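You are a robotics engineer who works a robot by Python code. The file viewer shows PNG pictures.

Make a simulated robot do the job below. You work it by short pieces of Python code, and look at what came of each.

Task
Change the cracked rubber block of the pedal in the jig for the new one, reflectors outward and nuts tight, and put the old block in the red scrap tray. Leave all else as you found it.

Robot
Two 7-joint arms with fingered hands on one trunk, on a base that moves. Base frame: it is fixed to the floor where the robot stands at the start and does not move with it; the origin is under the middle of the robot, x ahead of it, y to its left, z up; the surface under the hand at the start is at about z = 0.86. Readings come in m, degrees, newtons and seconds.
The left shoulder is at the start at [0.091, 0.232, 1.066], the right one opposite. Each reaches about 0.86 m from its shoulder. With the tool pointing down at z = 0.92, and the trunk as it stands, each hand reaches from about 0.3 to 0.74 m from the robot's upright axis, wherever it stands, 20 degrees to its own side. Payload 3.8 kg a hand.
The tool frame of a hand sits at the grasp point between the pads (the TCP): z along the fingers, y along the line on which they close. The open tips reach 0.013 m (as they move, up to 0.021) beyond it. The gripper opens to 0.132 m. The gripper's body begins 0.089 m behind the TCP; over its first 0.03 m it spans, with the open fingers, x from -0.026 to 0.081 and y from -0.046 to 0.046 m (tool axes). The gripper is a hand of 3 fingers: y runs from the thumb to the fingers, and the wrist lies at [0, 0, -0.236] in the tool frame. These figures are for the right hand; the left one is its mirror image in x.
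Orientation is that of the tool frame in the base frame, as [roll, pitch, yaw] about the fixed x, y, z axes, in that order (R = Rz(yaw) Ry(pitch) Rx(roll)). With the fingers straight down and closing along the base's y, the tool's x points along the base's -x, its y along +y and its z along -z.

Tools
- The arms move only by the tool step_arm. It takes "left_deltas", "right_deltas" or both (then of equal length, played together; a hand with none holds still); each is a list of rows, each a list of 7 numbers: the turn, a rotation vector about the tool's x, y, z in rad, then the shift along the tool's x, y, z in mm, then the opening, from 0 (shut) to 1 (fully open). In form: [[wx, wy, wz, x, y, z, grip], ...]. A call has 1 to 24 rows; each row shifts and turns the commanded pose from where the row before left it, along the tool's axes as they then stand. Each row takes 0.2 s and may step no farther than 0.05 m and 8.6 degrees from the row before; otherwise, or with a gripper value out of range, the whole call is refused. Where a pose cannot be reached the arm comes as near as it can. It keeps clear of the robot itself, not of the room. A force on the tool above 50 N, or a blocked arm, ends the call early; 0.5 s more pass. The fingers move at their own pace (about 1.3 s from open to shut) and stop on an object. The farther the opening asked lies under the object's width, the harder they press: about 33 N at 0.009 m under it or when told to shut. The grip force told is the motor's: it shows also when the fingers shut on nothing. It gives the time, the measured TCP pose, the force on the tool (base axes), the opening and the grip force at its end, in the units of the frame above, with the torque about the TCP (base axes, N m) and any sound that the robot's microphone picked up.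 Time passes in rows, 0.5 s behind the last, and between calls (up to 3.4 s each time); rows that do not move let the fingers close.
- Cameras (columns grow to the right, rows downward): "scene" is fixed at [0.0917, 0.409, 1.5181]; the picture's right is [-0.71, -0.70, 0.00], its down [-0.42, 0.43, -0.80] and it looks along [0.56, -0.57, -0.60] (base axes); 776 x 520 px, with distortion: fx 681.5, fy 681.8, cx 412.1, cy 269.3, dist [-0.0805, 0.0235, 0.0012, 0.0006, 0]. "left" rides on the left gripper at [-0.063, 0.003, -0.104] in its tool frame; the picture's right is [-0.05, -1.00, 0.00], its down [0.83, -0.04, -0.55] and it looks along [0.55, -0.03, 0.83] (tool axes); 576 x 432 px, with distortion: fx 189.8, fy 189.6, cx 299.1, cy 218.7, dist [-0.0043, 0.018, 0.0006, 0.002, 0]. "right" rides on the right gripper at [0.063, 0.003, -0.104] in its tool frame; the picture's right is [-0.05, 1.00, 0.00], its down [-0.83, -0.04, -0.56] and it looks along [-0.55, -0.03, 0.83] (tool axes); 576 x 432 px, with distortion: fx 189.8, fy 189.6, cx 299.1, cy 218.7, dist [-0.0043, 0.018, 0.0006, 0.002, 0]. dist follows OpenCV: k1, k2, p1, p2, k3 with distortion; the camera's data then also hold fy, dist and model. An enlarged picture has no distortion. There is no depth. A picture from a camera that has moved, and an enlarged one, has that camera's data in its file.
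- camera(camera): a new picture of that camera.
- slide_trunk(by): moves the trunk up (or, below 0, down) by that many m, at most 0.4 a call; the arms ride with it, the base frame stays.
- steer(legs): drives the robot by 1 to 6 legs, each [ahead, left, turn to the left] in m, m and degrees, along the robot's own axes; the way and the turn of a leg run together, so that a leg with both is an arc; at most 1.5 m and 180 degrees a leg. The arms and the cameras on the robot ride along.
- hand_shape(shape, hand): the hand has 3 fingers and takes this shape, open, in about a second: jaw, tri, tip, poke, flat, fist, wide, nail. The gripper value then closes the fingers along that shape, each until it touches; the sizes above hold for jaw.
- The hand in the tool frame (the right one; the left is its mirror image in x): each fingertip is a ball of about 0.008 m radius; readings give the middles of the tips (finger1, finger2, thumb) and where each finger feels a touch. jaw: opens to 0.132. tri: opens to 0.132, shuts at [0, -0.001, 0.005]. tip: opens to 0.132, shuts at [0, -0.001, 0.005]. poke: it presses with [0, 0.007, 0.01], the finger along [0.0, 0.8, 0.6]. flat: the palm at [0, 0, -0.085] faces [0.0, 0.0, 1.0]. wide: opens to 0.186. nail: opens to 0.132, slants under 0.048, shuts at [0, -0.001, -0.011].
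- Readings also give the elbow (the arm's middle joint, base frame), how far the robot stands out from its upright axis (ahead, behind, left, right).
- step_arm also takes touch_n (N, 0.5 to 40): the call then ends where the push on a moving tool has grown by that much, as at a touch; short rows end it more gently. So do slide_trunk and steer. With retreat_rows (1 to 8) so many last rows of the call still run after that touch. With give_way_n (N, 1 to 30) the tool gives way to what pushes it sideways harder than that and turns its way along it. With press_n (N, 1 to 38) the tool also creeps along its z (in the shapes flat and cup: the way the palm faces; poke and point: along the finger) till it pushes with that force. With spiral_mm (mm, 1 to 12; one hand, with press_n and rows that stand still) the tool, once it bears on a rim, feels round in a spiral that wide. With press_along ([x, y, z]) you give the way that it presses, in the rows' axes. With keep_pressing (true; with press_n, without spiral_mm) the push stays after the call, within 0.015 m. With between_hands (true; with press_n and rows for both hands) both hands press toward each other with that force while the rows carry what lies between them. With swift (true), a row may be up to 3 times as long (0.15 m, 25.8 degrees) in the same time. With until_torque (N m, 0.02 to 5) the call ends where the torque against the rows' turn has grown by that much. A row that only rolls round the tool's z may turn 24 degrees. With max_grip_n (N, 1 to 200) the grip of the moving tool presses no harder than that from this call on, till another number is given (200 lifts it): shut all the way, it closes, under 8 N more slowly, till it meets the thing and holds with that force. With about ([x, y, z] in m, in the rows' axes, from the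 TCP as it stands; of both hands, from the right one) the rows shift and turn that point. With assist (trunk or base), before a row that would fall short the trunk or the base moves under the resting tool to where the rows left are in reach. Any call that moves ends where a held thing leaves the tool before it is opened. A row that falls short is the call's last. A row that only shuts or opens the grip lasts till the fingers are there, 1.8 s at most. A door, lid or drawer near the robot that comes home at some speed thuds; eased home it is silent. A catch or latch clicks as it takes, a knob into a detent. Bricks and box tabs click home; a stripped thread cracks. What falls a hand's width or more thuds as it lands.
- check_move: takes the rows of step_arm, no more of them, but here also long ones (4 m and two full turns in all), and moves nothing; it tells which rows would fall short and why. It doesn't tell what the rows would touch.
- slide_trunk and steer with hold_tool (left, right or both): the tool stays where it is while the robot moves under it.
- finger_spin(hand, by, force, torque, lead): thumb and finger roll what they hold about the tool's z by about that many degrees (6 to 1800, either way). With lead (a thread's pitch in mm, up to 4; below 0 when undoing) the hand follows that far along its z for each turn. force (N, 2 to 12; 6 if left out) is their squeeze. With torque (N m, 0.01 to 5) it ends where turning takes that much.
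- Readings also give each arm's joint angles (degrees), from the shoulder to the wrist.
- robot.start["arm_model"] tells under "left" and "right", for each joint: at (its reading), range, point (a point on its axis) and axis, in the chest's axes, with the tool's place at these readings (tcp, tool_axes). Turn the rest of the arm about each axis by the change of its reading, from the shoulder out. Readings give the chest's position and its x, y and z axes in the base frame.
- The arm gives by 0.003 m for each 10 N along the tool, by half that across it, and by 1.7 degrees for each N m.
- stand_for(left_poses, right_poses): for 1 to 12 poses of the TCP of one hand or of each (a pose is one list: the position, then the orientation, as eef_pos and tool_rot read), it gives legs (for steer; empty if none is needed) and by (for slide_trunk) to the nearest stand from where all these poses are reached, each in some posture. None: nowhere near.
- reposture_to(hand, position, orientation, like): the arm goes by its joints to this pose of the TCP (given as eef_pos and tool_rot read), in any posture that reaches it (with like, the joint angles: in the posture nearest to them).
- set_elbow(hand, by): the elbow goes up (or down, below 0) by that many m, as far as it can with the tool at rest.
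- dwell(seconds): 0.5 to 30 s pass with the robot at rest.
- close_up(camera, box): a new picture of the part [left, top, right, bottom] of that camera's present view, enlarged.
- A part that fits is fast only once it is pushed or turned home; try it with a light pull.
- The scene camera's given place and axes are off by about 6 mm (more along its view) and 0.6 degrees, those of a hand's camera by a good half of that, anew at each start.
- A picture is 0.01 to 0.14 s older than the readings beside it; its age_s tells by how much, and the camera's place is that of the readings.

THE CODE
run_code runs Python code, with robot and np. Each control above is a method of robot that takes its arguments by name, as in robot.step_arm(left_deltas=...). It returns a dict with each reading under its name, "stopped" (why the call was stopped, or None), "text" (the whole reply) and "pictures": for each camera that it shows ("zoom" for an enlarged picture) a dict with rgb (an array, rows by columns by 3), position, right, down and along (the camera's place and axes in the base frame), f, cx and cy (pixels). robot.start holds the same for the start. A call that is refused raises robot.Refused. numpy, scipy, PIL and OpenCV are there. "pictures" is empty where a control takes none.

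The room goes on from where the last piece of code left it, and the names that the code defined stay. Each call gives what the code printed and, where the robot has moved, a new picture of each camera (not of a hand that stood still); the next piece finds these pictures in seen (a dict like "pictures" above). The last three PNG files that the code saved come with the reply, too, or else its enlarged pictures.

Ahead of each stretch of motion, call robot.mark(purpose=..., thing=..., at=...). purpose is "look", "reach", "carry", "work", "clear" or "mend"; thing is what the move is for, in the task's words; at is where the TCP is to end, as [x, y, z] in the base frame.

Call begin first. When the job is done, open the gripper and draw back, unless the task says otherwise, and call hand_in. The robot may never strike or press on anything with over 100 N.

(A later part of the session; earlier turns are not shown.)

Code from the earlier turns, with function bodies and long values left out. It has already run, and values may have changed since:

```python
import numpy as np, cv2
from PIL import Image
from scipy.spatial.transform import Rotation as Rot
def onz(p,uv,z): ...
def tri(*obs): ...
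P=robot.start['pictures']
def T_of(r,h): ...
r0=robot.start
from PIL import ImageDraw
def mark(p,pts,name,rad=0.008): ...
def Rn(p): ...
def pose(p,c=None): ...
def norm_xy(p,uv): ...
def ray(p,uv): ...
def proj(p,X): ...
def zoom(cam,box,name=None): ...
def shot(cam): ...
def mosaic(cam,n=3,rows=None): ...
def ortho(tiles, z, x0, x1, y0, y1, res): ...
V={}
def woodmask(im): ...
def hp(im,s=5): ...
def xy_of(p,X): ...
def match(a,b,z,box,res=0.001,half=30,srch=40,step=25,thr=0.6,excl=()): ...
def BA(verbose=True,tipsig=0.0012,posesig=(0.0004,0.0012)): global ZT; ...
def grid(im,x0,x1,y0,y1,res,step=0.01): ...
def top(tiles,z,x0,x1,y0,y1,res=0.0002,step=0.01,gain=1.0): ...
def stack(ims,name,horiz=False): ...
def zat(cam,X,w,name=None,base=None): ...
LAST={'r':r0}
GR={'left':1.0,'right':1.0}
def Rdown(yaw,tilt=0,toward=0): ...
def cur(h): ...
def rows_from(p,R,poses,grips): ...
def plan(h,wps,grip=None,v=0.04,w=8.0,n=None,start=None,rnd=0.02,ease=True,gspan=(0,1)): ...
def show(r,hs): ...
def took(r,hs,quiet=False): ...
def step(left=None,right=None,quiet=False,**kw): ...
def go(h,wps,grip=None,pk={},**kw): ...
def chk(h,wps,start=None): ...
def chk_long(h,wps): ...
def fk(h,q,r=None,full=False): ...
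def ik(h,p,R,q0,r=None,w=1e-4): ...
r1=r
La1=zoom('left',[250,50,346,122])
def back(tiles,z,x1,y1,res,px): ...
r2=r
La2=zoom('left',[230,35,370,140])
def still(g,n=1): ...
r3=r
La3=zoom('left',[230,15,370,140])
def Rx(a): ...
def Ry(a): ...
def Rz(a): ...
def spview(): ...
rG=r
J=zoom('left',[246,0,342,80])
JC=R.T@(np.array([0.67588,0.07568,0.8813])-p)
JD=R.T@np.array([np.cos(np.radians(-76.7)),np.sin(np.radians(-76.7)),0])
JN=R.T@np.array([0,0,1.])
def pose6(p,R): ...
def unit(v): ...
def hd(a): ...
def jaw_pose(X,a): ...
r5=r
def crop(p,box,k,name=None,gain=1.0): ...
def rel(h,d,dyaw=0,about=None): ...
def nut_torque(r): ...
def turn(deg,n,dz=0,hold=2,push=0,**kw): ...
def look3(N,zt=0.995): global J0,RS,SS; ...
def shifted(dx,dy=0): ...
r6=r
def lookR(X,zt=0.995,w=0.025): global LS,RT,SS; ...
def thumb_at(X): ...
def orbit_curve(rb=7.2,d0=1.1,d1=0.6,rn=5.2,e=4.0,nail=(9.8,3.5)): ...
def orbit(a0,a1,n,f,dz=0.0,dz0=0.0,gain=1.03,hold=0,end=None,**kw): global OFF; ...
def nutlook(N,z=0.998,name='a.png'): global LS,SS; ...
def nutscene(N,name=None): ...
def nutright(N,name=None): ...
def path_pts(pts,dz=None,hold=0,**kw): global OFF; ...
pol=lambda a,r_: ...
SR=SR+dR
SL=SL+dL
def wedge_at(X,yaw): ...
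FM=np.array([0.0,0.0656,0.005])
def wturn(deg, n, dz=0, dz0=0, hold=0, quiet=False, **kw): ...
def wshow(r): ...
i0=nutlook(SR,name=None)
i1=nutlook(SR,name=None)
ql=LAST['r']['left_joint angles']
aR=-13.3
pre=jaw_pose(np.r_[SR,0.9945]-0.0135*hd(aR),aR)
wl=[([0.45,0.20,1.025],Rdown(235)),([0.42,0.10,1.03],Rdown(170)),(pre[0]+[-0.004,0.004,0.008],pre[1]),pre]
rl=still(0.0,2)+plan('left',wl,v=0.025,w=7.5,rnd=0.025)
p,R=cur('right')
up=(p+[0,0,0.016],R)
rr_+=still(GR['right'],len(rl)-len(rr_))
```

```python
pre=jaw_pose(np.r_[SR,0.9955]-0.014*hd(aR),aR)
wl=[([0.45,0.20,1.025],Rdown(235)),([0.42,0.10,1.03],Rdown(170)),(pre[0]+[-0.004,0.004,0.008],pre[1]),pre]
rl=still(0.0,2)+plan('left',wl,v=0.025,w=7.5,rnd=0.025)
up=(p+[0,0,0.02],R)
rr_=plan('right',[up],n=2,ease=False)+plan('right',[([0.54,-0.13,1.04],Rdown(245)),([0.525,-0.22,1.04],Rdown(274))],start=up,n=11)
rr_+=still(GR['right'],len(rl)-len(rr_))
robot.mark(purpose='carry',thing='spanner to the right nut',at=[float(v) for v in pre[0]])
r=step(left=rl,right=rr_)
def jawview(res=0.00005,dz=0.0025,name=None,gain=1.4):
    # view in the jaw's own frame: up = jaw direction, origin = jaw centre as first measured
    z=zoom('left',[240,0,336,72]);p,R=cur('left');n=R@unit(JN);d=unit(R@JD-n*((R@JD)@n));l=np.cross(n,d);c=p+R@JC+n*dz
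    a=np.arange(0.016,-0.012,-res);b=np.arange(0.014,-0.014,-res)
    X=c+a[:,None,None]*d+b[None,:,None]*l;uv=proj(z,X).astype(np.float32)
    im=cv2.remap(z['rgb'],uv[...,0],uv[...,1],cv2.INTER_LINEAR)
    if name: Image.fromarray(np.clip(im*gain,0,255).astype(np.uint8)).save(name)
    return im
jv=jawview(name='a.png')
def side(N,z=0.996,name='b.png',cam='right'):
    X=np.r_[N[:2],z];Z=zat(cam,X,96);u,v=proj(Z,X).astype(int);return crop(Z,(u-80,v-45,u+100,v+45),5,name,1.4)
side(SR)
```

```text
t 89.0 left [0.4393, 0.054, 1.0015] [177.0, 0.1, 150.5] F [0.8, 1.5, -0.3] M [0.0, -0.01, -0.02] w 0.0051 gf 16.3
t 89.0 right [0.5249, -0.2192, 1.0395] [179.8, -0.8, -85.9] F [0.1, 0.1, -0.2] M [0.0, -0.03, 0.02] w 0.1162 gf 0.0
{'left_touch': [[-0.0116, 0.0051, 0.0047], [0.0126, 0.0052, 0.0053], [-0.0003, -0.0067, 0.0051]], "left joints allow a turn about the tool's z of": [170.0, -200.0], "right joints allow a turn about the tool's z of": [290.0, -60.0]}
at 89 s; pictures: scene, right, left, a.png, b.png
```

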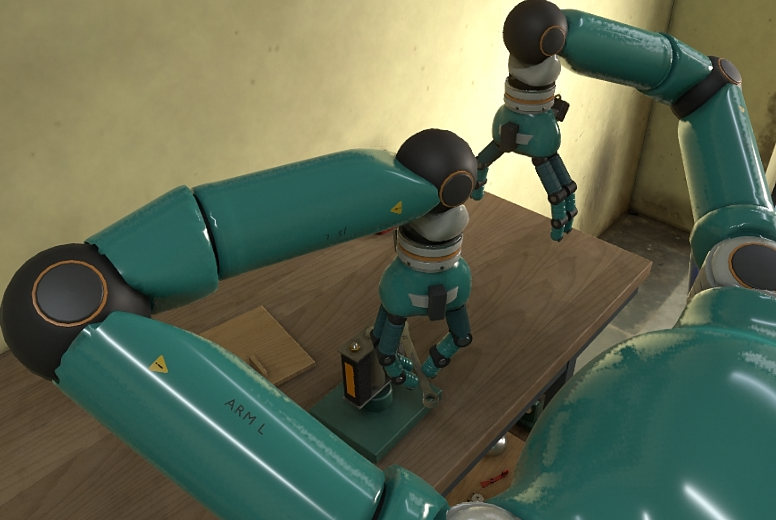

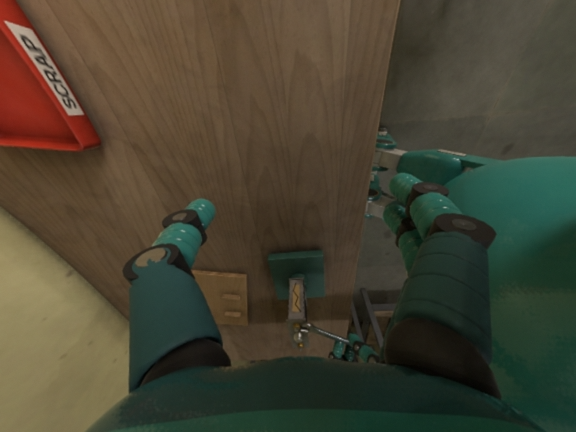

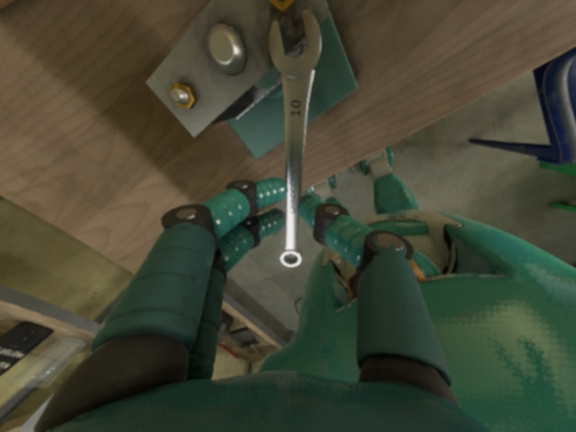

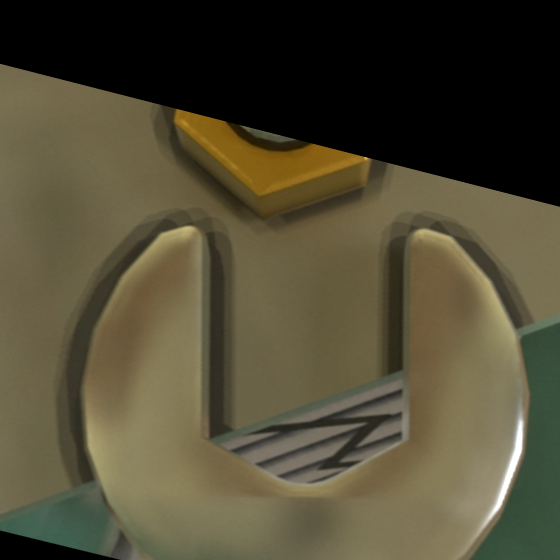

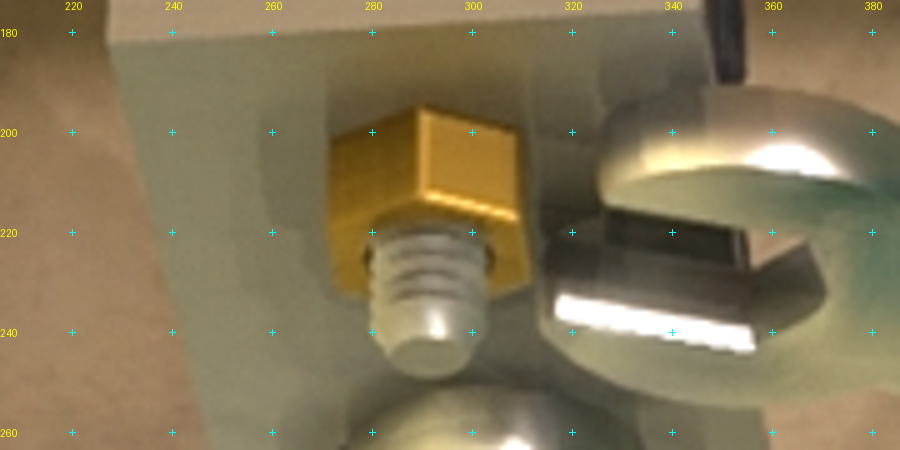

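```python
def jv_pt(px,res=0.00005,dz=0.0025):
    p,R=cur('left');n=R@unit(JN);d=unit(R@JD-n*((R@JD)@n));l=np.cross(n,d)
    return p+R@JC+n*dz+(0.016-px[1]*res)*d+(0.014-px[0]*res)*l
zl=zoom('left',[240,0,336,72]);ZR=zat('right',np.r_[SR,0.996],96)
for n,a,b in [('cornL',(205,438),(355,243)),('tipL',(201,232),(317,235)),('nutfront',(260,196),(311,229)),('nutright',(368,158),(309,217))]:
    print(n,*tri((zl,tuple(proj(zl,jv_pt(a)))),(ZR,b)),'plane z',jv_pt(a)[2])
```

```text
cornL [0.5072 0.0223 0.9974] [0.0006, 0.0006] plane z 0.9986521138044906
tipL [0.5173 0.0201 0.9966] [0.0003, 0.0003] plane z 0.9986241966159188
nutfront [0.5186 0.0168 0.9967] [0.0005, 0.0005] plane z 0.9986278563107062
nutright [0.5192 0.011  0.9967] [0.0005, 0.0005] plane z 0.9986382587221249
at 89 s; pictures: 349_zoom.png, 351_zoom.png
```

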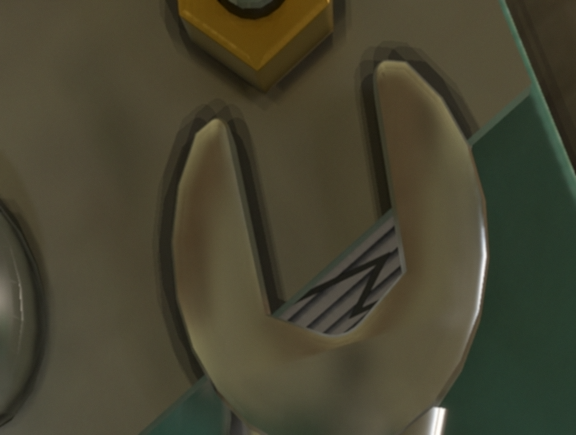

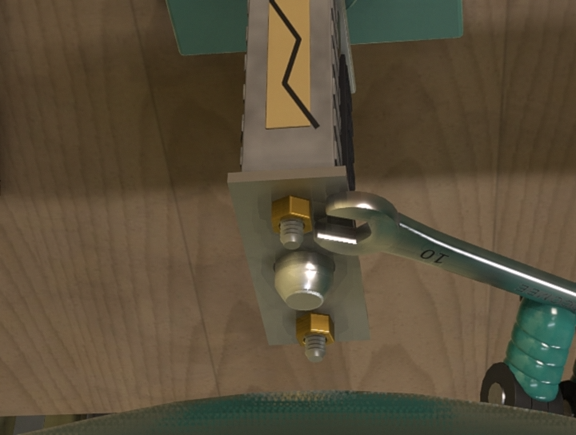

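```python
NX=jv_pt((281.8,82.8));JX=jv_pt((307,376))
n_=unit(JN);d_=unit(JD-n_*(JD@n_));l_=np.cross(n_,d_)
JC=JC-0.0028*d_-0.00135*l_-0.0012*n_
p,R=cur('left');print(NX,JX,p+R@JC)
NX[2]=(p+R@JC)[2];aR=np.degrees(np.arctan2(*(R@JD)[[1,0]]))-10.8;print(aR)
r=go('left',[jaw_pose(NX-0.0115*hd(aR),aR)],pk=dict(n=3))
jv=jawview(name='a.png');side(SR)
```

```text
[0.5228 0.0144 0.9986] [0.5082 0.0165 0.9987] [0.5082 0.0165 0.995 ]
-24.000741158655277
t 90.0 left [0.4515, 0.069, 1.0019] [176.5, 0.2, 139.7] F [-1.7, 0.6, -0.7] M [0.01, -0.03, 0.0] w 0.0051 gf 16.3
{'left_touch': [[-0.0122, 0.0053, 0.0053], [0.0117, 0.0048, 0.0058], [-0.0005, -0.0064, 0.0052]], "left joints allow a turn about the tool's z of": [150.0, -210.0]}
at 90 s; pictures: scene, left, a.png, b.png
```

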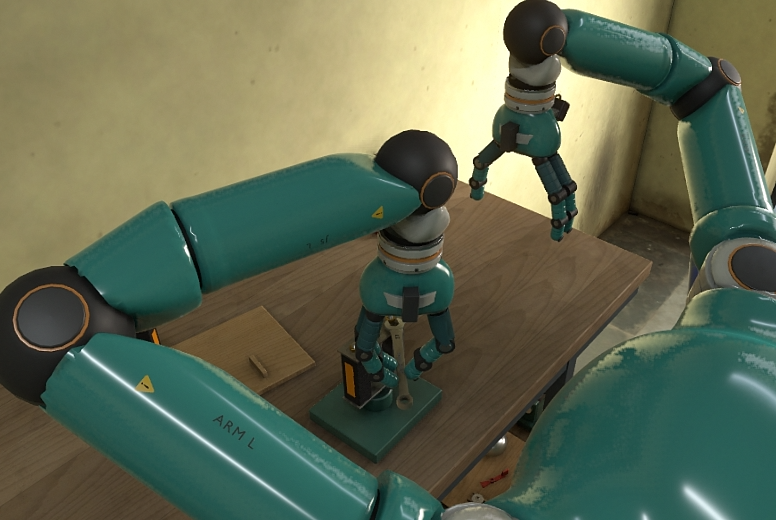

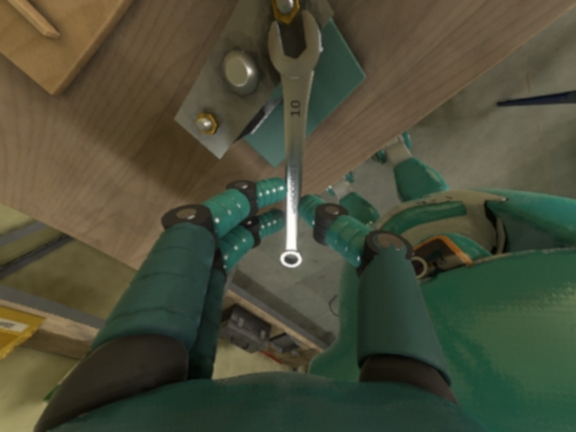

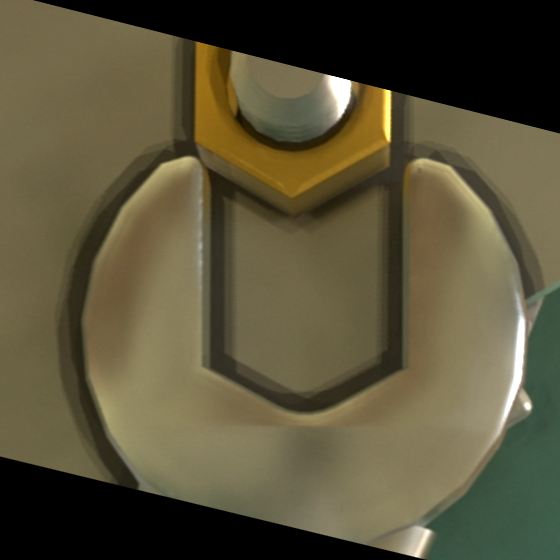

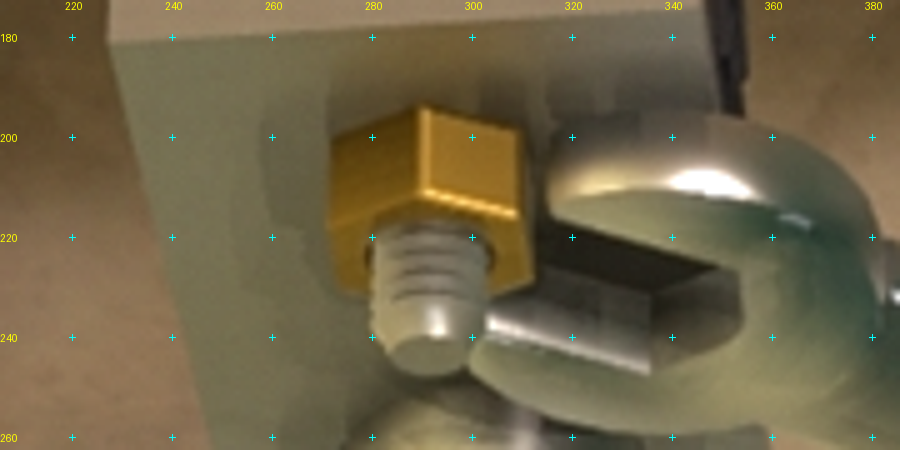

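```python
def mount(pairs,h):
    ts=[];Rs=[]
    for q,pic in pairs:
        p,R=T_of(q,h);ts.append(R.T@(pic['position']-p));Rs.append(R.T@Rn(pic))
    print(np.array(ts).std(0),np.degrees(Rot.from_matrix(np.array(Rs)).as_rotvec().std(0)));return np.mean(ts,0),Rot.from_matrix(np.array(Rs)).mean().as_matrix()
ML=mount([(r0,P['left']),(r1,La1),(r2,La2),(r3,La3),(rG,J),(r5,V['l5'][0]),(r6,V['l6'][0]),(LAST['r'],shot('left'))],'left');print(ML)
MR=mount([(r0,P['right']),(r5,V['r5'][0]),(r6,V['r6'][0]),(LAST['r'],shot('right'))],'right');print(MR)
MT={'left':(np.array([-0.063,0.003,-0.104]),ML[1]),'right':(np.array([0.063,0.003,-0.104]),MR[1])}
def intool(pic):
    q=dict(pic);t,Rm=MT[pic['cam']];q['position']=t;q['right'],q['down'],q['along']=Rm.T;return q
def jawview(res=0.00005,dz=0.0025,name=None,gain=1.4):
    z=intool(zoom('left',[240,0,336,72]));n=unit(JN);d=unit(JD-n*(JD@n));l=np.cross(n,d);c=JC+n*dz
    a=np.arange(0.016,-0.012,-res);b=np.arange(0.014,-0.014,-res)
    uv=proj(z,c+a[:,None,None]*d+b[None,:,None]*l).astype(np.float32)
    im=np.clip(cv2.remap(z['rgb'],uv[...,0],uv[...,1],cv2.INTER_LINEAR)*gain,0,255).astype(np.uint8)
    if name: Image.fromarray(im).save(name)
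    return im
def jmove(fwd=0,left=0,up=0,ang=0,about=0.0):
    p,R=cur('left');a=np.degrees(np.arctan2(*(R@JD)[[1,0]]));X=p+R@JC+about*hd(a)
    return rel('left',fwd*hd(a)+left*hd(a+90)+[0,0,up],ang,X)
robot.mark(purpose='work',thing='unscrew the right nut',at=[float(v) for v in jaw_pose(NX,156)[0]])
r=go('left',[jmove(0.0005,0.0006,-0.0002),jmove(0.011,0.0006,-0.0002)],pk=dict(n=5,rnd=0),touch_n=4)
jv=jawview(name='a.png');print(JC)
```

```text
[0.0005 0.0008 0.0008] [0.0843 0.1423 0.0372]
(array([-0.0632,  0.0035, -0.1036]), array([[-0.0519,  0.8305,  0.5545],
       [-0.9987, -0.0424, -0.0299],
       [-0.0013, -0.5553,  0.8316]]))
[0.0007 0.0011 0.0007] [0.1372 0.0214 0.0673]
(array([ 0.0627,  0.0042, -0.1039]), array([[-0.0517, -0.8308, -0.5542],
       [ 0.9987, -0.043 , -0.0287],
       [-0.    , -0.555 ,  0.8319]]))
t 91.2 left [0.4612, 0.0654, 1.0013] [176.5, 0.1, 139.8] F [0.1, 1.2, 0.2] M [0.01, 0.0, 0.04] w 0.0052 gf 15.9
{'left_touch': [[-0.012, 0.0049, 0.0048], [0.0109, 0.0054, 0.0045], [0.0006, -0.006, 0.0054]], "left joints allow a turn about the tool's z of": [150.0, -210.0]}
[-0.0784  0.001   0.0067]
at 91 s; pictures: scene, left, a.png
```

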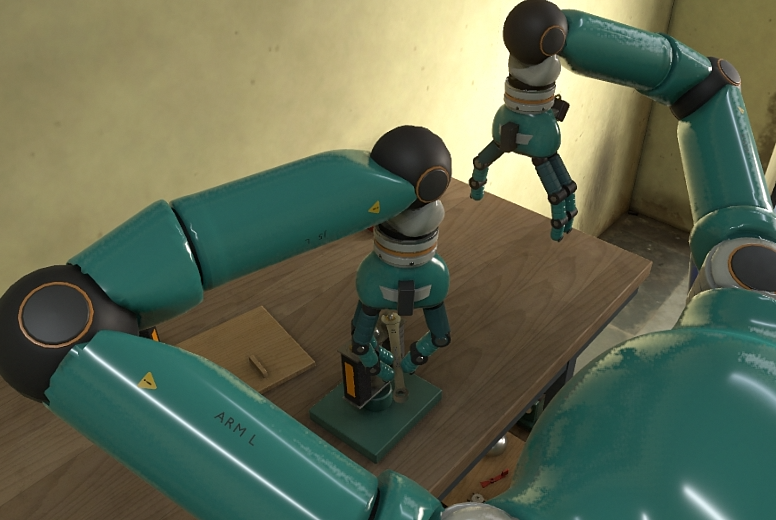

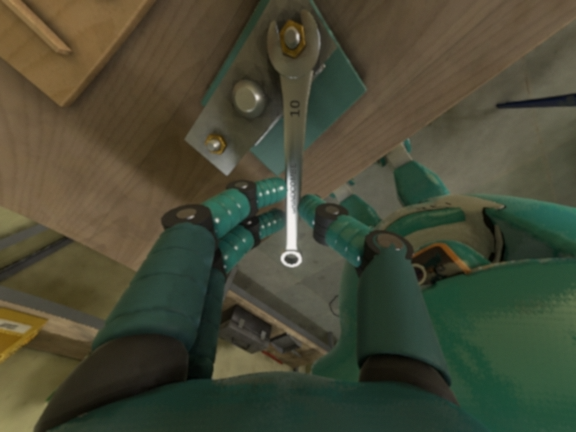

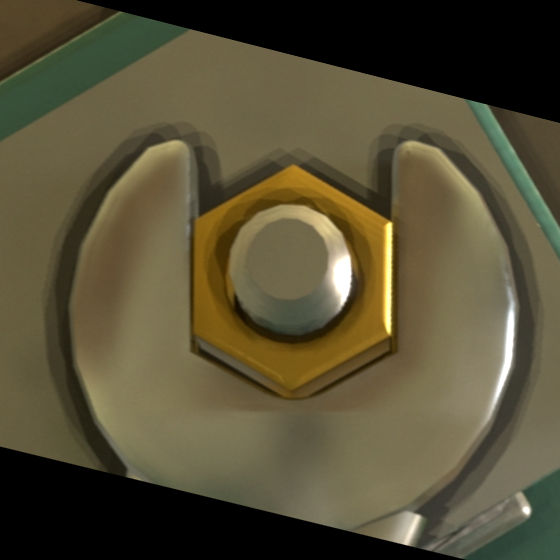

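```python
JC=JC+0.00205*d_-0.00065*l_;print(JC)
def tq(n=4):
    Fs=[];Ms=[]
    for i in range(n):
        q=took(robot.dwell(seconds=0.5),[],True);Fs.append(q['left_mean force']);Ms.append(q['left_moment'])
    p,R=cur('left');F=np.mean(Fs,0);Mo=np.mean(Ms,0);d=R@JD
    print('Tnut %.3f'%(Mo+np.cross(-R@JC,F))[2],'F along jaw %.1f lateral %.1f z %.1f'%(F@d,F@np.cross([0,0,1],d),F[2]),'Mz %.3f'%Mo[2])
r=turn(70,9,dz=0.0002,hold=0);tq(3)
i0=Image.fromarray(jawview())
r=turn(112,14,dz=0.0003,hold=0);tq(3)
i1=Image.fromarray(jawview());stack([i0,i1],'a.png',True);side(SR)
```

```text
[-0.0806  0.0009  0.0067]
yaw [176.6, 0.5, -150.5] [0.454, -0.0257, 1.0022] Tnut -0.02 F [0.7, 0.0, -0.5] M [0.02, 0.03, -0.05] gf 16.1 
   tips [[-0.0121, 0.011, 0.005], [0.0121, 0.0111, 0.006], [0.0002, -0.0123, 0.0036]] [[-0.0105, 0.0051, 0.005], [0.0122, 0.0055, 0.0049], [0.0002, -0.0056, 0.0034]] {}
Tnut -0.006 F along jaw 0.1 lateral -0.1 z -0.6 Mz -0.007
yaw [176.9, 0.2, -38.2] [0.588, -0.0345, 1.0013] Tnut -0.03 F [1.6, -0.9, 0.2] M [-0.01, 0.02, -0.05] gf 15.6 
   tips [[-0.0113, 0.0109, 0.0051], [0.0121, 0.0111, 0.006], [0.0002, -0.0123, 0.0036]] [[-0.0113, 0.005, 0.0043], [0.012, 0.0063, 0.004], [-0.0003, -0.0068, 0.0036]] {}
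Tnut 0.009 F along jaw -2.1 lateral -0.0 z -0.2 Mz -0.040
at 100 s; pictures: scene, left, a.png, b.png
```

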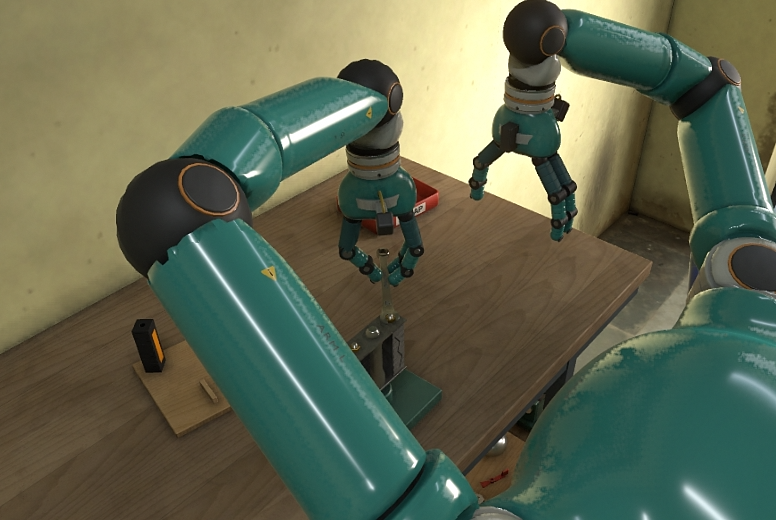

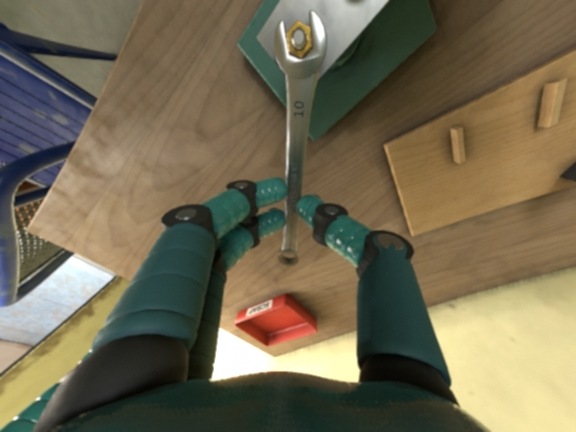

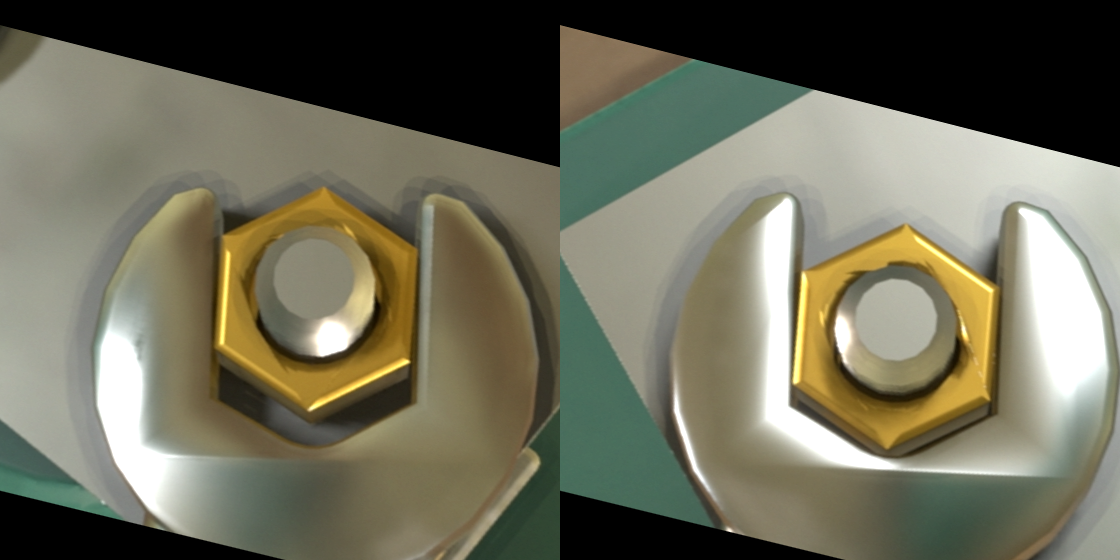

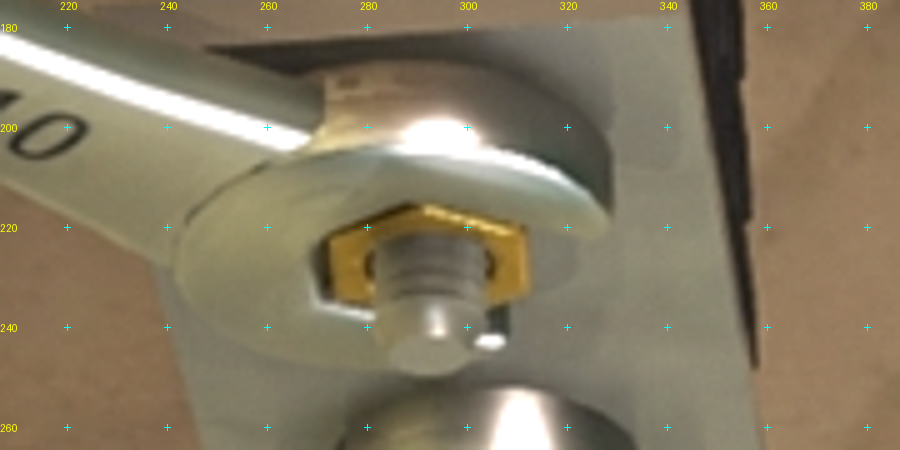

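```python
JI=JC.copy()                       # origin of the jaw view (camera's own measure)
EOFF=0.00115*d_+0.0014*l_          # true tool place = camera's measure + this (from the half turn)
def jawview(res=0.00005,dz=0.0025,name=None,gain=1.3):
    z=intool(zoom('left',[240,0,336,72]));c=JI+n_*dz
    a=np.arange(0.016,-0.012,-res);b=np.arange(0.014,-0.014,-res)
    uv=proj(z,c+a[:,None,None]*d_+b[None,:,None]*l_).astype(np.float32)
    im=np.clip(cv2.remap(z['rgb'],uv[...,0],uv[...,1],cv2.INTER_LINEAR)*gain,0,255).astype(np.uint8)
    if name: Image.fromarray(im).save(name)
    return im
def px2tool(px): return JI+EOFF+(0.016-px[1]*5e-5)*d_+(0.014-px[0]*5e-5)*l_
JC=px2tool((336,337));print(JC)
def heading():
    p,R=cur('left');return np.degrees(np.arctan2(*(R@JD)[[1,0]]))
def swing(deg,slack=0.0,gap=0.0118,lift=0.009,dz=0.0,wmax=15):
    # off the nut, round it by deg, and stop before it again
    p,R=cur('left');a0=heading();X=p+R@JC+slack*hd(a0)
    def ps(da,back,up):
        Q=Rz(da)@R;return (X-back*hd(a0+da)+[0,0,up]-Q@JC,Q)
    poses=[ps(0,0.005,0),ps(0,0.012,0.001),ps(np.sign(deg)*3,0.017,0.005)]
    n=int(np.ceil(abs(deg)/wmax))+1
    for i in range(1,n+1):
        t=i/n;s=0.5*t+0.5*(0.5-0.5*np.cos(np.pi*t));poses.append(ps(np.sign(deg)*3+(deg-np.sign(deg)*3)*s,0.018 if i<n else 0.016,(lift if i<n-1 else 0.005 if i<n else 0.002)+dz))
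    poses+=[ps(deg,gap+0.0015,dz),ps(deg,gap,dz)]
    return step(left=rows_from(p,R,poses,[GR['left']]*len(poses)),swift=True)
r=swing(-182.5,slack=-0.0008)
jawview(name='a.png');side(SR)
```

```text
[-0.0813 -0.0004  0.0067]
t 103.8 left [0.4513, 0.075, 1.0015] [176.8, 0.5, 139.2] F [-0.2, 0.2, 0.5] M [-0.04, 0.0, 0.01] w 0.0049 gf 16.2
{'left_touch': [[-0.0109, 0.0053, 0.005], [0.0118, 0.0044, 0.0053], [-0.0002, -0.0063, 0.0045]], "left joints allow a turn about the tool's z of": [150.0, -210.0]}
at 104 s; pictures: scene, left, a.png, b.png
```

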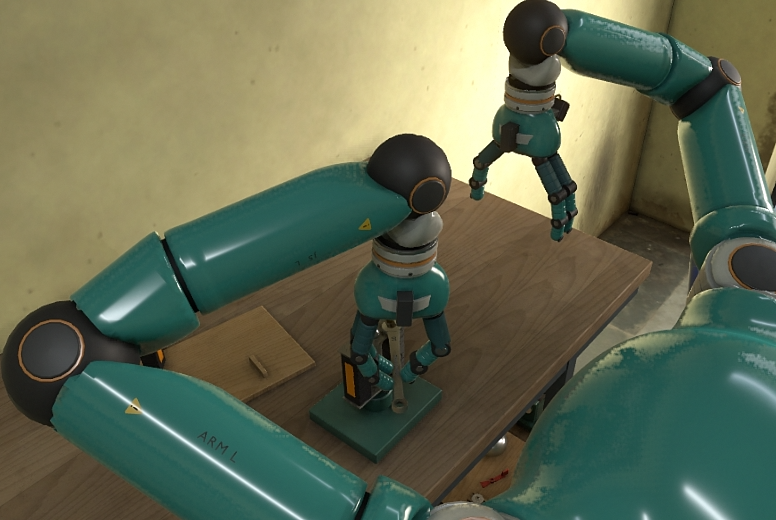

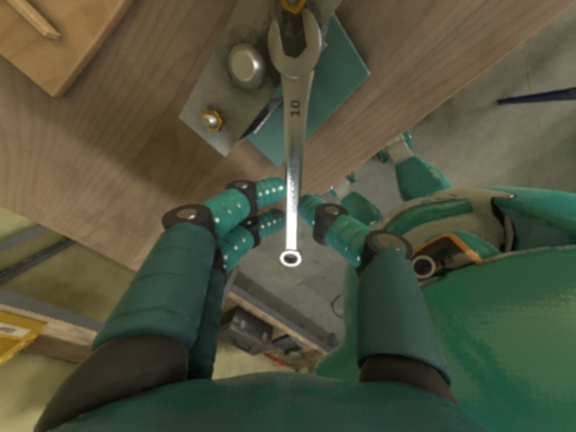

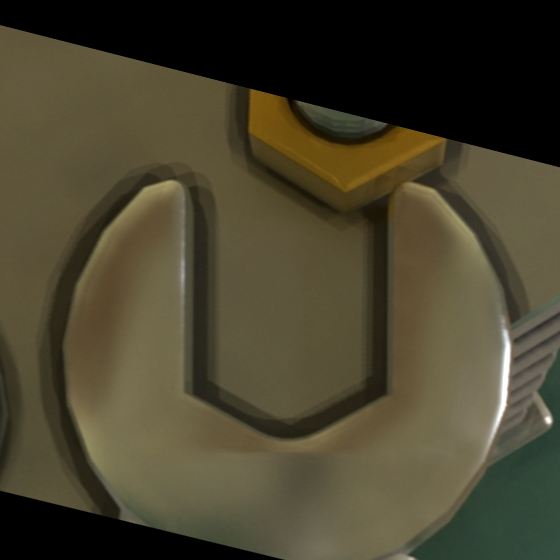

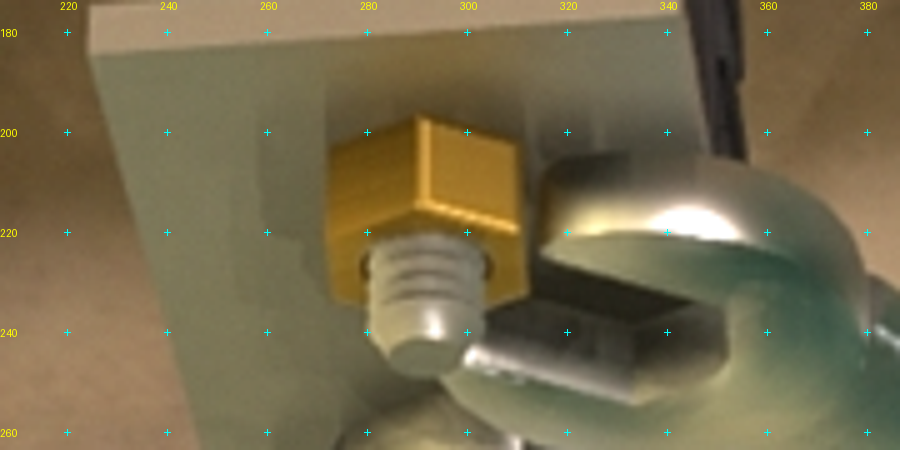

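```python
JC=px2tool((287,331));print(JC)
def seat(nut_px,ang=0.0,jaw_px=(287,331),up=0.0):
    # nut_px: the nut's centre in the jaw view; ang: how far the nut is turned anticlockwise from the jaw
    p,R=cur('left');a=heading();N=p+R@px2tool(nut_px);Jn=px2tool(jaw_px);Q=Rz(ang)@R
    dist=(jaw_px[1]-nut_px[1])*5e-5
    ps=lambda back:(N-back*hd(a+ang)+[0,0,up]-Q@Jn,Q)
    lat=abs(nut_px[0]-jaw_px[0])*5e-5+abs(ang)*0.0014
    pre=[ps(dist)]*(1 if lat<0.002 else 2)
    poses=pre+[ps(dist-(dist-0.0004)*t) for t in (0.2,0.45,0.75,1.0)]
    r=step(left=rows_from(p,R,poses,[GR['left']]*len(poses)),touch_n=4,quiet=True);print('seat',r['stopped'],r['left_ft_force'],r['left_eef_pos']);return r
def stroke(deg,dz,wmax=8.4,**kw):
    n=int(np.ceil(abs(deg)/wmax))+1;w=np.ones(n);w[0]=0.5;w[-1]=0.5;w/=w.sum()
    rows=[[float(v) for v in np.r_[n_*np.radians(deg*k),n_*dz*k*1e3,GR['left']]] for k in w]
    r=step(left=rows,about=[float(v) for v in JC],quiet=True,**kw);print('stroke',r['stopped'],'heading %.1f'%heading(),'F',r['left_ft_force'],'T %.2f'%nut_torque(r),r['left_eef_pos'],{k:v for k,v in r.items() if 'sound' in k or 'heard' in k});return r
def small(im,k=0.6): return Image.fromarray(cv2.resize(im,None,fx=k,fy=k,interpolation=cv2.INTER_AREA))
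r=seat((347,77),-2.3,up=0.0)
if not r['stopped']:
    i0=jawview();r=stroke(184.5,0.0005);i1=jawview()
    r=swing(-184.5,slack=0.0004);i2=jawview()
    stack([Image.fromarray(i2),small(i0),small(i1)],'a.png',True)
else: jawview(name='a.png')
```

```text
[-0.0809  0.0021  0.0068]
seat None [-0.8, 1.0, -0.1] [0.4637, 0.0693, 1.0001]
stroke None heading 157.7 F [-0.1, -0.4, -0.1] T -0.04 [0.5904, -0.0328, 1.0004] {}
t 114.5 left [0.454, 0.0743, 1.0015] [176.4, -0.4, 136.7] F [0.3, -0.4, -0.5] M [0.0, -0.02, 0.01] w 0.0059 gf 15.9
{'left_touch': [[-0.0111, 0.0048, 0.004], [0.0122, 0.0051, 0.0051], [0.0002, -0.0062, 0.0057]], "left joints allow a turn about the tool's z of": [150.0, -210.0]}
at 115 s; pictures: scene, a.png
```

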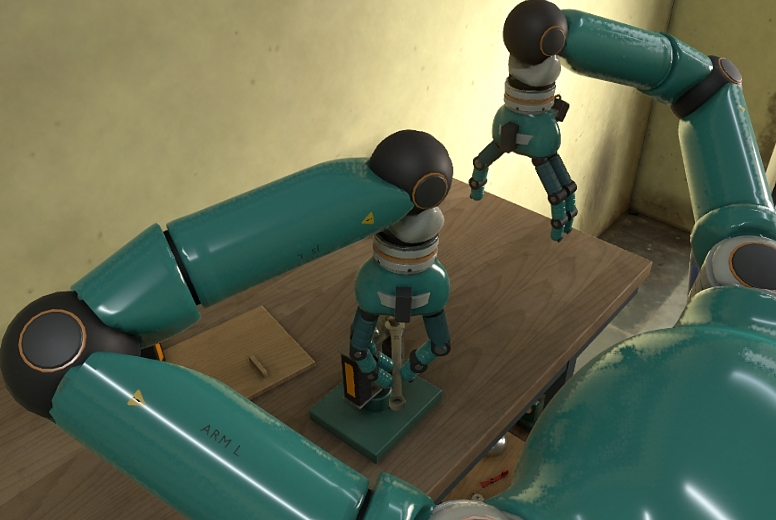

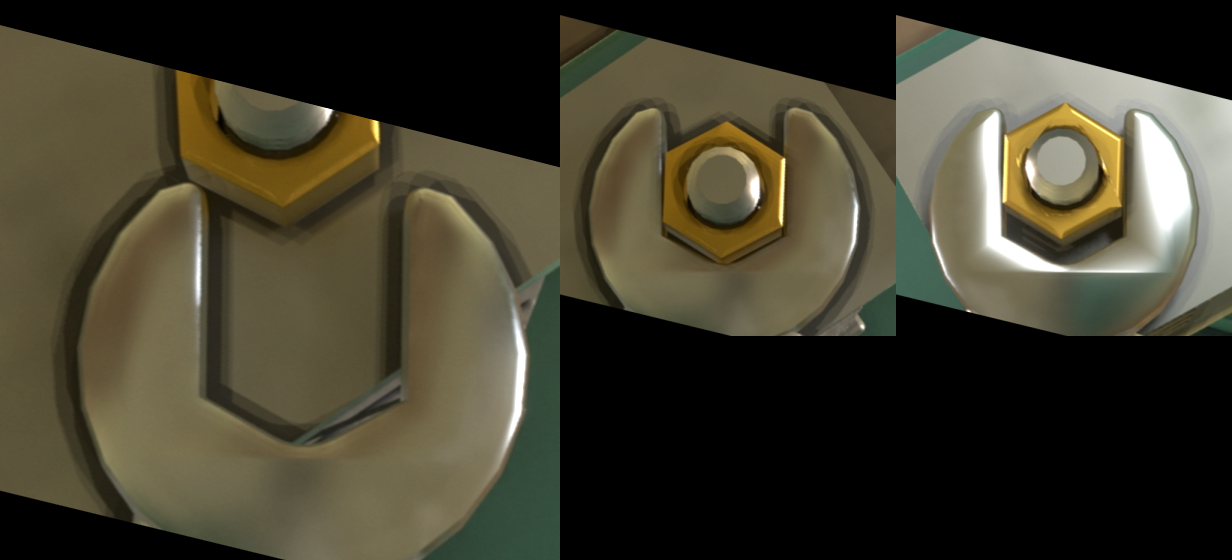

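```python
from scipy.ndimage import map_coordinates
from scipy.optimize import minimize
def grads(im,s=1.5):
    f=np.log(im.astype(np.float32)+12);valid=cv2.erode((im.sum(-1)>0).astype(np.uint8),np.ones((13,13)))
    ch=[f.mean(-1),(f[...,0]-f[...,2])*0.8]
    G=[]
    for c in ch:
        c=cv2.GaussianBlur(c,(0,0),s);G.append((cv2.Sobel(c,cv2.CV_32F,1,0)*valid,cv2.Sobel(c,cv2.CV_32F,0,1)*valid))
    return G,valid
def escore(G,pts,nrm,wts=(1,1)):
    tot=0
    for w,(gx,gy) in zip(wts,G):
        v=map_coordinates(gx,[pts[:,1],pts[:,0]],order=1)*nrm[:,0]+map_coordinates(gy,[pts[:,1],pts[:,0]],order=1)*nrm[:,1];tot=tot+w*v**2
    return np.minimum(np.sqrt(tot),0.35).mean()
def seg(a,b,n=25):
    a,b=np.array(a,float),np.array(b,float);d=unit(b-a);return np.linspace(a,b,n),np.tile([d[1],-d[0]],(n,1))
def place(model,c,ang):
    t=np.radians(-ang);Q=np.array([[np.cos(t),-np.sin(t)],[np.sin(t),np.cos(t)]]);return model[0]@Q.T+c,model[1]@Q.T
def cat(*m): return np.vstack([a[0] for a in m]),np.vstack([a[1] for a in m])
def arc(c,r_,a0,a1,n=30):
    t=np.radians(np.linspace(a0,a1,n));u=np.c_[np.cos(t),np.sin(t)];return np.array(c)+r_*u,u
JAWM=cat(arc((0,15),224,140,222),arc((0,15),224,-42,40),seg((-101,-125),(-101,55)),seg((101,-125),(101,55)),seg((-95,63),(-25,102),15),seg((95,63),(25,102),15))
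def fit_jaw(im):
    G,_=grads(im);f=lambda x:-escore(G,*place(JAWM,x,-(x[0]-287)*0.0358),(1,0.3))
    b=min(((f((u,v)),u,v) for u in range(240,360,3) for v in range(305,385,3)));s=minimize(f,b[1:],method='Nelder-Mead');return s.x,-(s.x[0]-287)*0.0358
def fit_nut(im):
    f_=im.astype(np.float32)+4;gold=((f_[...,2]/f_[...,0]<0.33)&(f_[...,0]>70)).astype(np.float32);valid=(im.sum(-1)>0)
    gold=cv2.morphologyEx(gold,cv2.MORPH_OPEN,np.ones((7,7)))
    ys,xs=np.nonzero(gold[:260])
    if len(xs)<500: return None,None
    G,_=grads(im);hexv=[114.5*np.array([np.sin(np.radians(a)),np.cos(np.radians(a))]) for a in range(0,420,60)]
    NM=cat(*[seg(hexv[i]*0.92+hexv[i+1]*0.08,hexv[i]*0.08+hexv[i+1]*0.92) for i in range(6)],arc((0,0),64,20,160,40))
    f=lambda x:-escore(G,*place(NM,x[:2],x[2]),(0.6,1))
    cx=(np.percentile(xs,1)+np.percentile(xs,99))/2;cy=np.percentile(ys,99.5)-115
    b=min(((f((u,v,a)),u,v,a) for u in np.arange(cx-15,cx+16,3) for v in np.arange(cy-24,cy+22,3) for a in range(-28,31,3)))
    s=minimize(f,b[1:],method='Nelder-Mead');return s.x[:2],s.x[2]
def fitboth(im,draw=True):
    j,ja=fit_jaw(im);c,ca=fit_nut(im);o=Image.fromarray(im).copy();d=ImageDraw.Draw(o)
    for u,v in place(JAWM,j,ja)[0]: d.ellipse([u-1,v-1,u+1,v+1],fill=(255,0,0))
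    if c is not None:
        hv=np.array([114.5*np.array([np.sin(np.radians(a)),np.cos(np.radians(a))]) for a in range(0,420,60)])
        d.line([tuple(q) for q in place((hv,hv),c,ca)[0]],fill=(0,255,255))
    print('jaw',j.round(1),round(ja,1),'nut',None if c is None else c.round(1),None if c is None else round(ca,1));return j,ja,c,ca,o
j,ja,c,ca,o=fitboth(i2);o.save('a.png')
```

```text
jaw [302.7 341. ] -0.6 nut [274.  94.] 2.0
at 115 s; pictures: a.png
```

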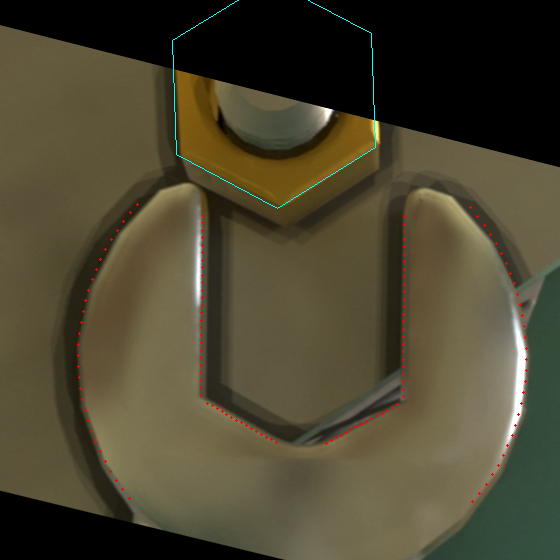

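```python
def autoseat(up=0.0,maxang=9):
    global JC
    im=jawview();j,ja,c,ca,o=fitboth(im)
    if c is None or abs(ca-ja)>maxang or abs(c[0]-j[0])>90: o.save('a.png');raise RuntimeError('check the fit')
    f_=im.astype(np.float32)+4;gold=cv2.morphologyEx(((f_[...,2]/f_[...,0]<0.33)&(f_[...,0]>70)).astype(np.uint8),cv2.MORPH_OPEN,np.ones((7,7)))
    row=int(c[1]+45);xs=np.nonzero(gold[row])[0]
    if len(xs) and 188<xs[-1]-xs[0]<212:
        cs=(xs[-1]+xs[0])/2-45*np.tan(np.radians(ca))
        if abs(cs-c[0])<9: c[0]=(c[0]+2*cs)/3
    JC=px2tool(j)
    return seat(c,ca-ja,j,up),o
ims=[]
for k in range(3):
    r,o=autoseat(up=0.0002);ims.append(small(np.array(o),0.5))
    if r['stopped']: ims.append(small(jawview(),0.5));break
    r=stroke(183,0.0005);ims.append(small(jawview(),0.5))
    if r['stopped']: break
    if k<2: r=swing(-183,slack=0.0008)
stack([Image.fromarray(np.hstack([np.array(i) for i in ims[:3]])),Image.fromarray(np.hstack([np.array(i) for i in ims[3:]])) if len(ims)>3 else ims[0]],'a.png');side(SR)
```

```text
jaw [302.7 341. ] -0.6 nut [274.  94.] 2.0
seat stopped in row 6 (left hand): the force on the tool changed by as much as was asked; the commanded pose now lies on the row's line, as far along as the tool got [-0.8, 0.5, 0.2] [0.4551, 0.0697, 1.0025]
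at 116 s; pictures: scene, left, a.png, b.png
```

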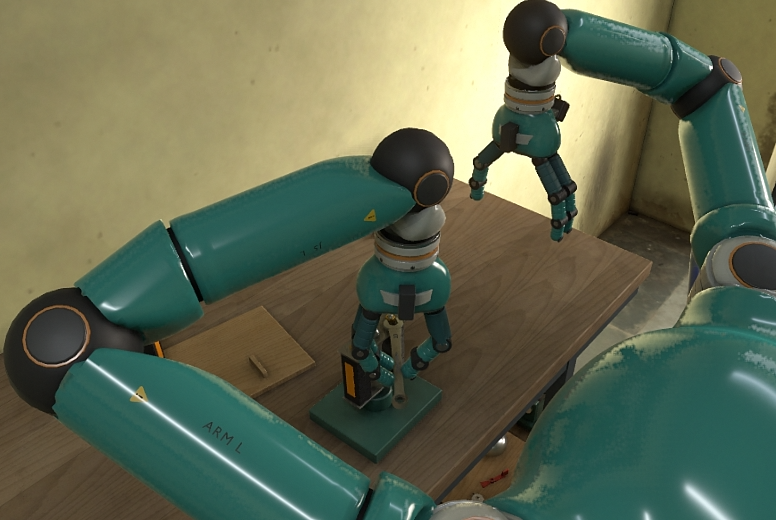

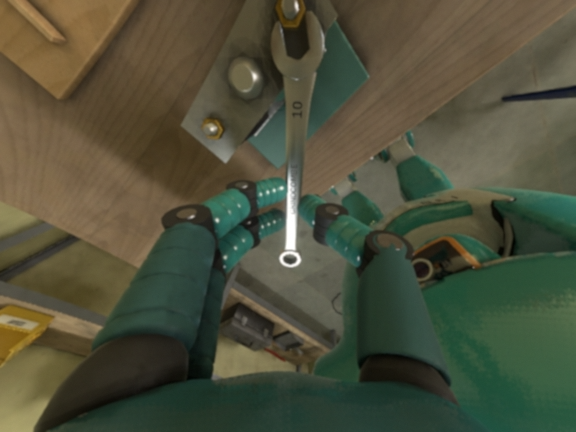

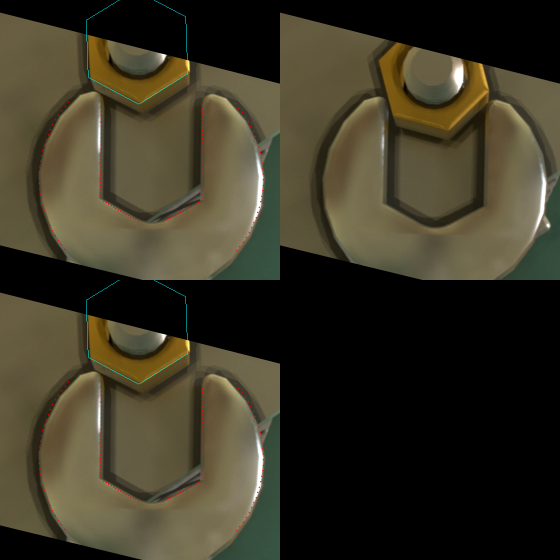

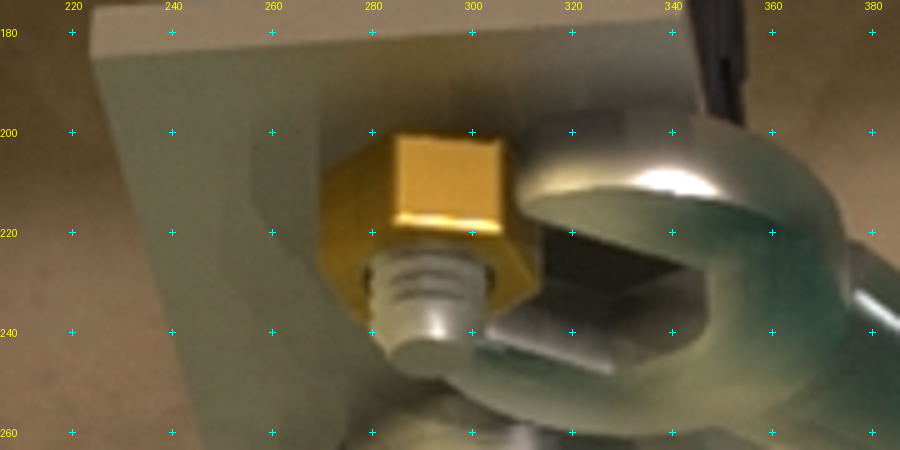

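```python
def measure():
    im=jawview();j,ja,c,ca,o=fitboth(im)
    if c is not None and abs(ca)<8:
        f_=im.astype(np.float32)+4;gold=cv2.morphologyEx(((f_[...,2]/f_[...,0]<0.33)&(f_[...,0]>70)).astype(np.uint8),cv2.MORPH_OPEN,np.ones((7,7)))
        xs=np.nonzero(gold[int(c[1]+45)])[0]
        if len(xs) and 188<xs[-1]-xs[0]<212:
            cs=(xs[-1]+xs[0])/2-45*np.tan(np.radians(ca))
            if abs(cs-c[0])<9: c[0]=(c[0]+2*cs)/3
    return j,ja,c,ca,o
def align(j,ja,c,ca,gap=0.0115,up=0.0,back_first=False):
    p,R=cur('left');a=heading();N=p+R@px2tool(c);Jn=px2tool(j);ang=ca-ja;n=max(2,int(np.ceil(abs(ang)/5)))
    tgt=(N-gap*hd(a+ca)+[0,0,up]-Rz(ang)@R@Jn,Rz(ang)@R)
    wps=([(p-0.003*hd(a),R)] if back_first else [])+[tgt]
    return go('left',wps,pk=dict(n=n+back_first,ease=False,rnd=0),quiet=True)
def slide(j,ja,c,ca,up=0.0):
    global JC
    JC=px2tool(j);a=heading()+ja;p,R=cur('left');dv=R@(px2tool(c)-px2tool(j));lat=dv@hd(a+90);fw=dv@hd(a)-0.0003
    poses=[(p+lat*hd(a+90)+t*fw*hd(a)+[0,0,up],R) for t in (0.0,0.15,0.4,0.7,1.0)]
    r=step(left=rows_from(p,R,poses,[GR['left']]*5),touch_n=4,quiet=True);print('slide',r['stopped'],r['left_ft_force'],r['left_eef_pos']);return r
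def autoseat(up=0.0,back_first=False):
    for it in range(3):
        j,ja,c,ca,o=measure()
        if c is None or abs(c[0]-j[0])>120: o.save('a.png');raise RuntimeError('check the fit')
        lat=(c[0]-j[0])+(j[1]-c[1])*np.tan(np.radians(ja))
        if abs(lat)<9 and abs(ca-ja)<2.5 and j[1]-c[1]>205: break
        align(j,ja,c,ca,up=up,back_first=back_first and it==0);up=0
    return slide(j,ja,c,ca,up),o
j,ja,c,ca,o=measure();o.save('a.png')
```

```text
jaw [308.8 350.5] -0.8 nut [306.5 154. ] 14.0
at 116 s; pictures: a.png
```

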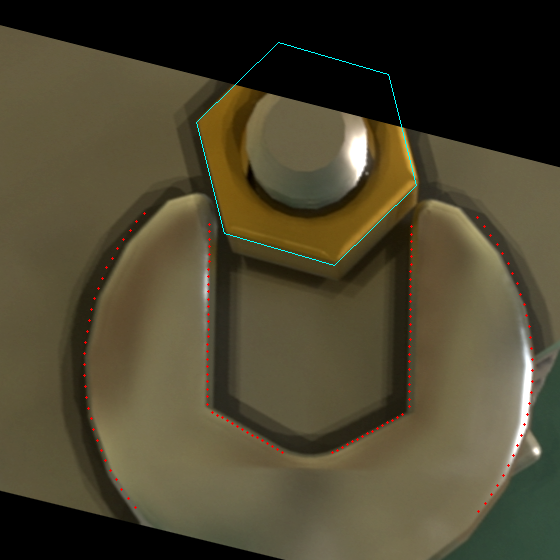

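```python
ims=[]
r,o=autoseat(up=0.0008,back_first=True);ims.append(small(np.array(o),0.5))
if not r['stopped']:
    r=stroke(158-heading(),0.0006);ims.append(small(jawview(),0.5))
    r=swing(-183,slack=0.0008)
    r,o=autoseat();ims.append(small(np.array(o),0.5))
    if not r['stopped']:
        r=stroke(183,0.0006)
ims.append(small(jawview(),0.5));stack(ims,'a.png',True);side(SR)
```

```text
jaw [308.8 350.5] -0.8 nut [307.6 154.7] 14.2
jaw [308.3 344.9] -0.8 nut [306.8 135.3] -1.0
slide None [-0.4, -0.5, 0.5] [0.4508, 0.0502, 1.0028]
stroke None heading 158.2 F [1.6, -1.9, 0.6] T -0.05 [0.5876, -0.0338, 1.0018] {}
t 127.3 left [0.4514, 0.0718, 1.0003] [177.2, 0.7, 138.7] F [-0.8, -0.5, -0.2] M [-0.04, -0.04, 0.03] w 0.0055 gf 16.3
{'left_touch': [[-0.0112, 0.0045, 0.0053], [0.0117, 0.0055, 0.0045], [-0.0002, -0.0064, 0.004]], "left joints allow a turn about the tool's z of": [150.0, -210.0]}
jaw [312.9 350.3] -0.9 nut [303.9  81.4] -1.0
jaw [312.9 350.6] -0.9 nut [317.5 107.5] -1.0
slide None [-1.5, 0.3, -0.4] [0.4638, 0.0677, 1.0017]
stroke None heading 158.3 F [-0.4, 0.0, -0.7] T -0.07 [0.5904, -0.0342, 1.003] {}
at 134 s; pictures: scene, left, a.png, b.png
```

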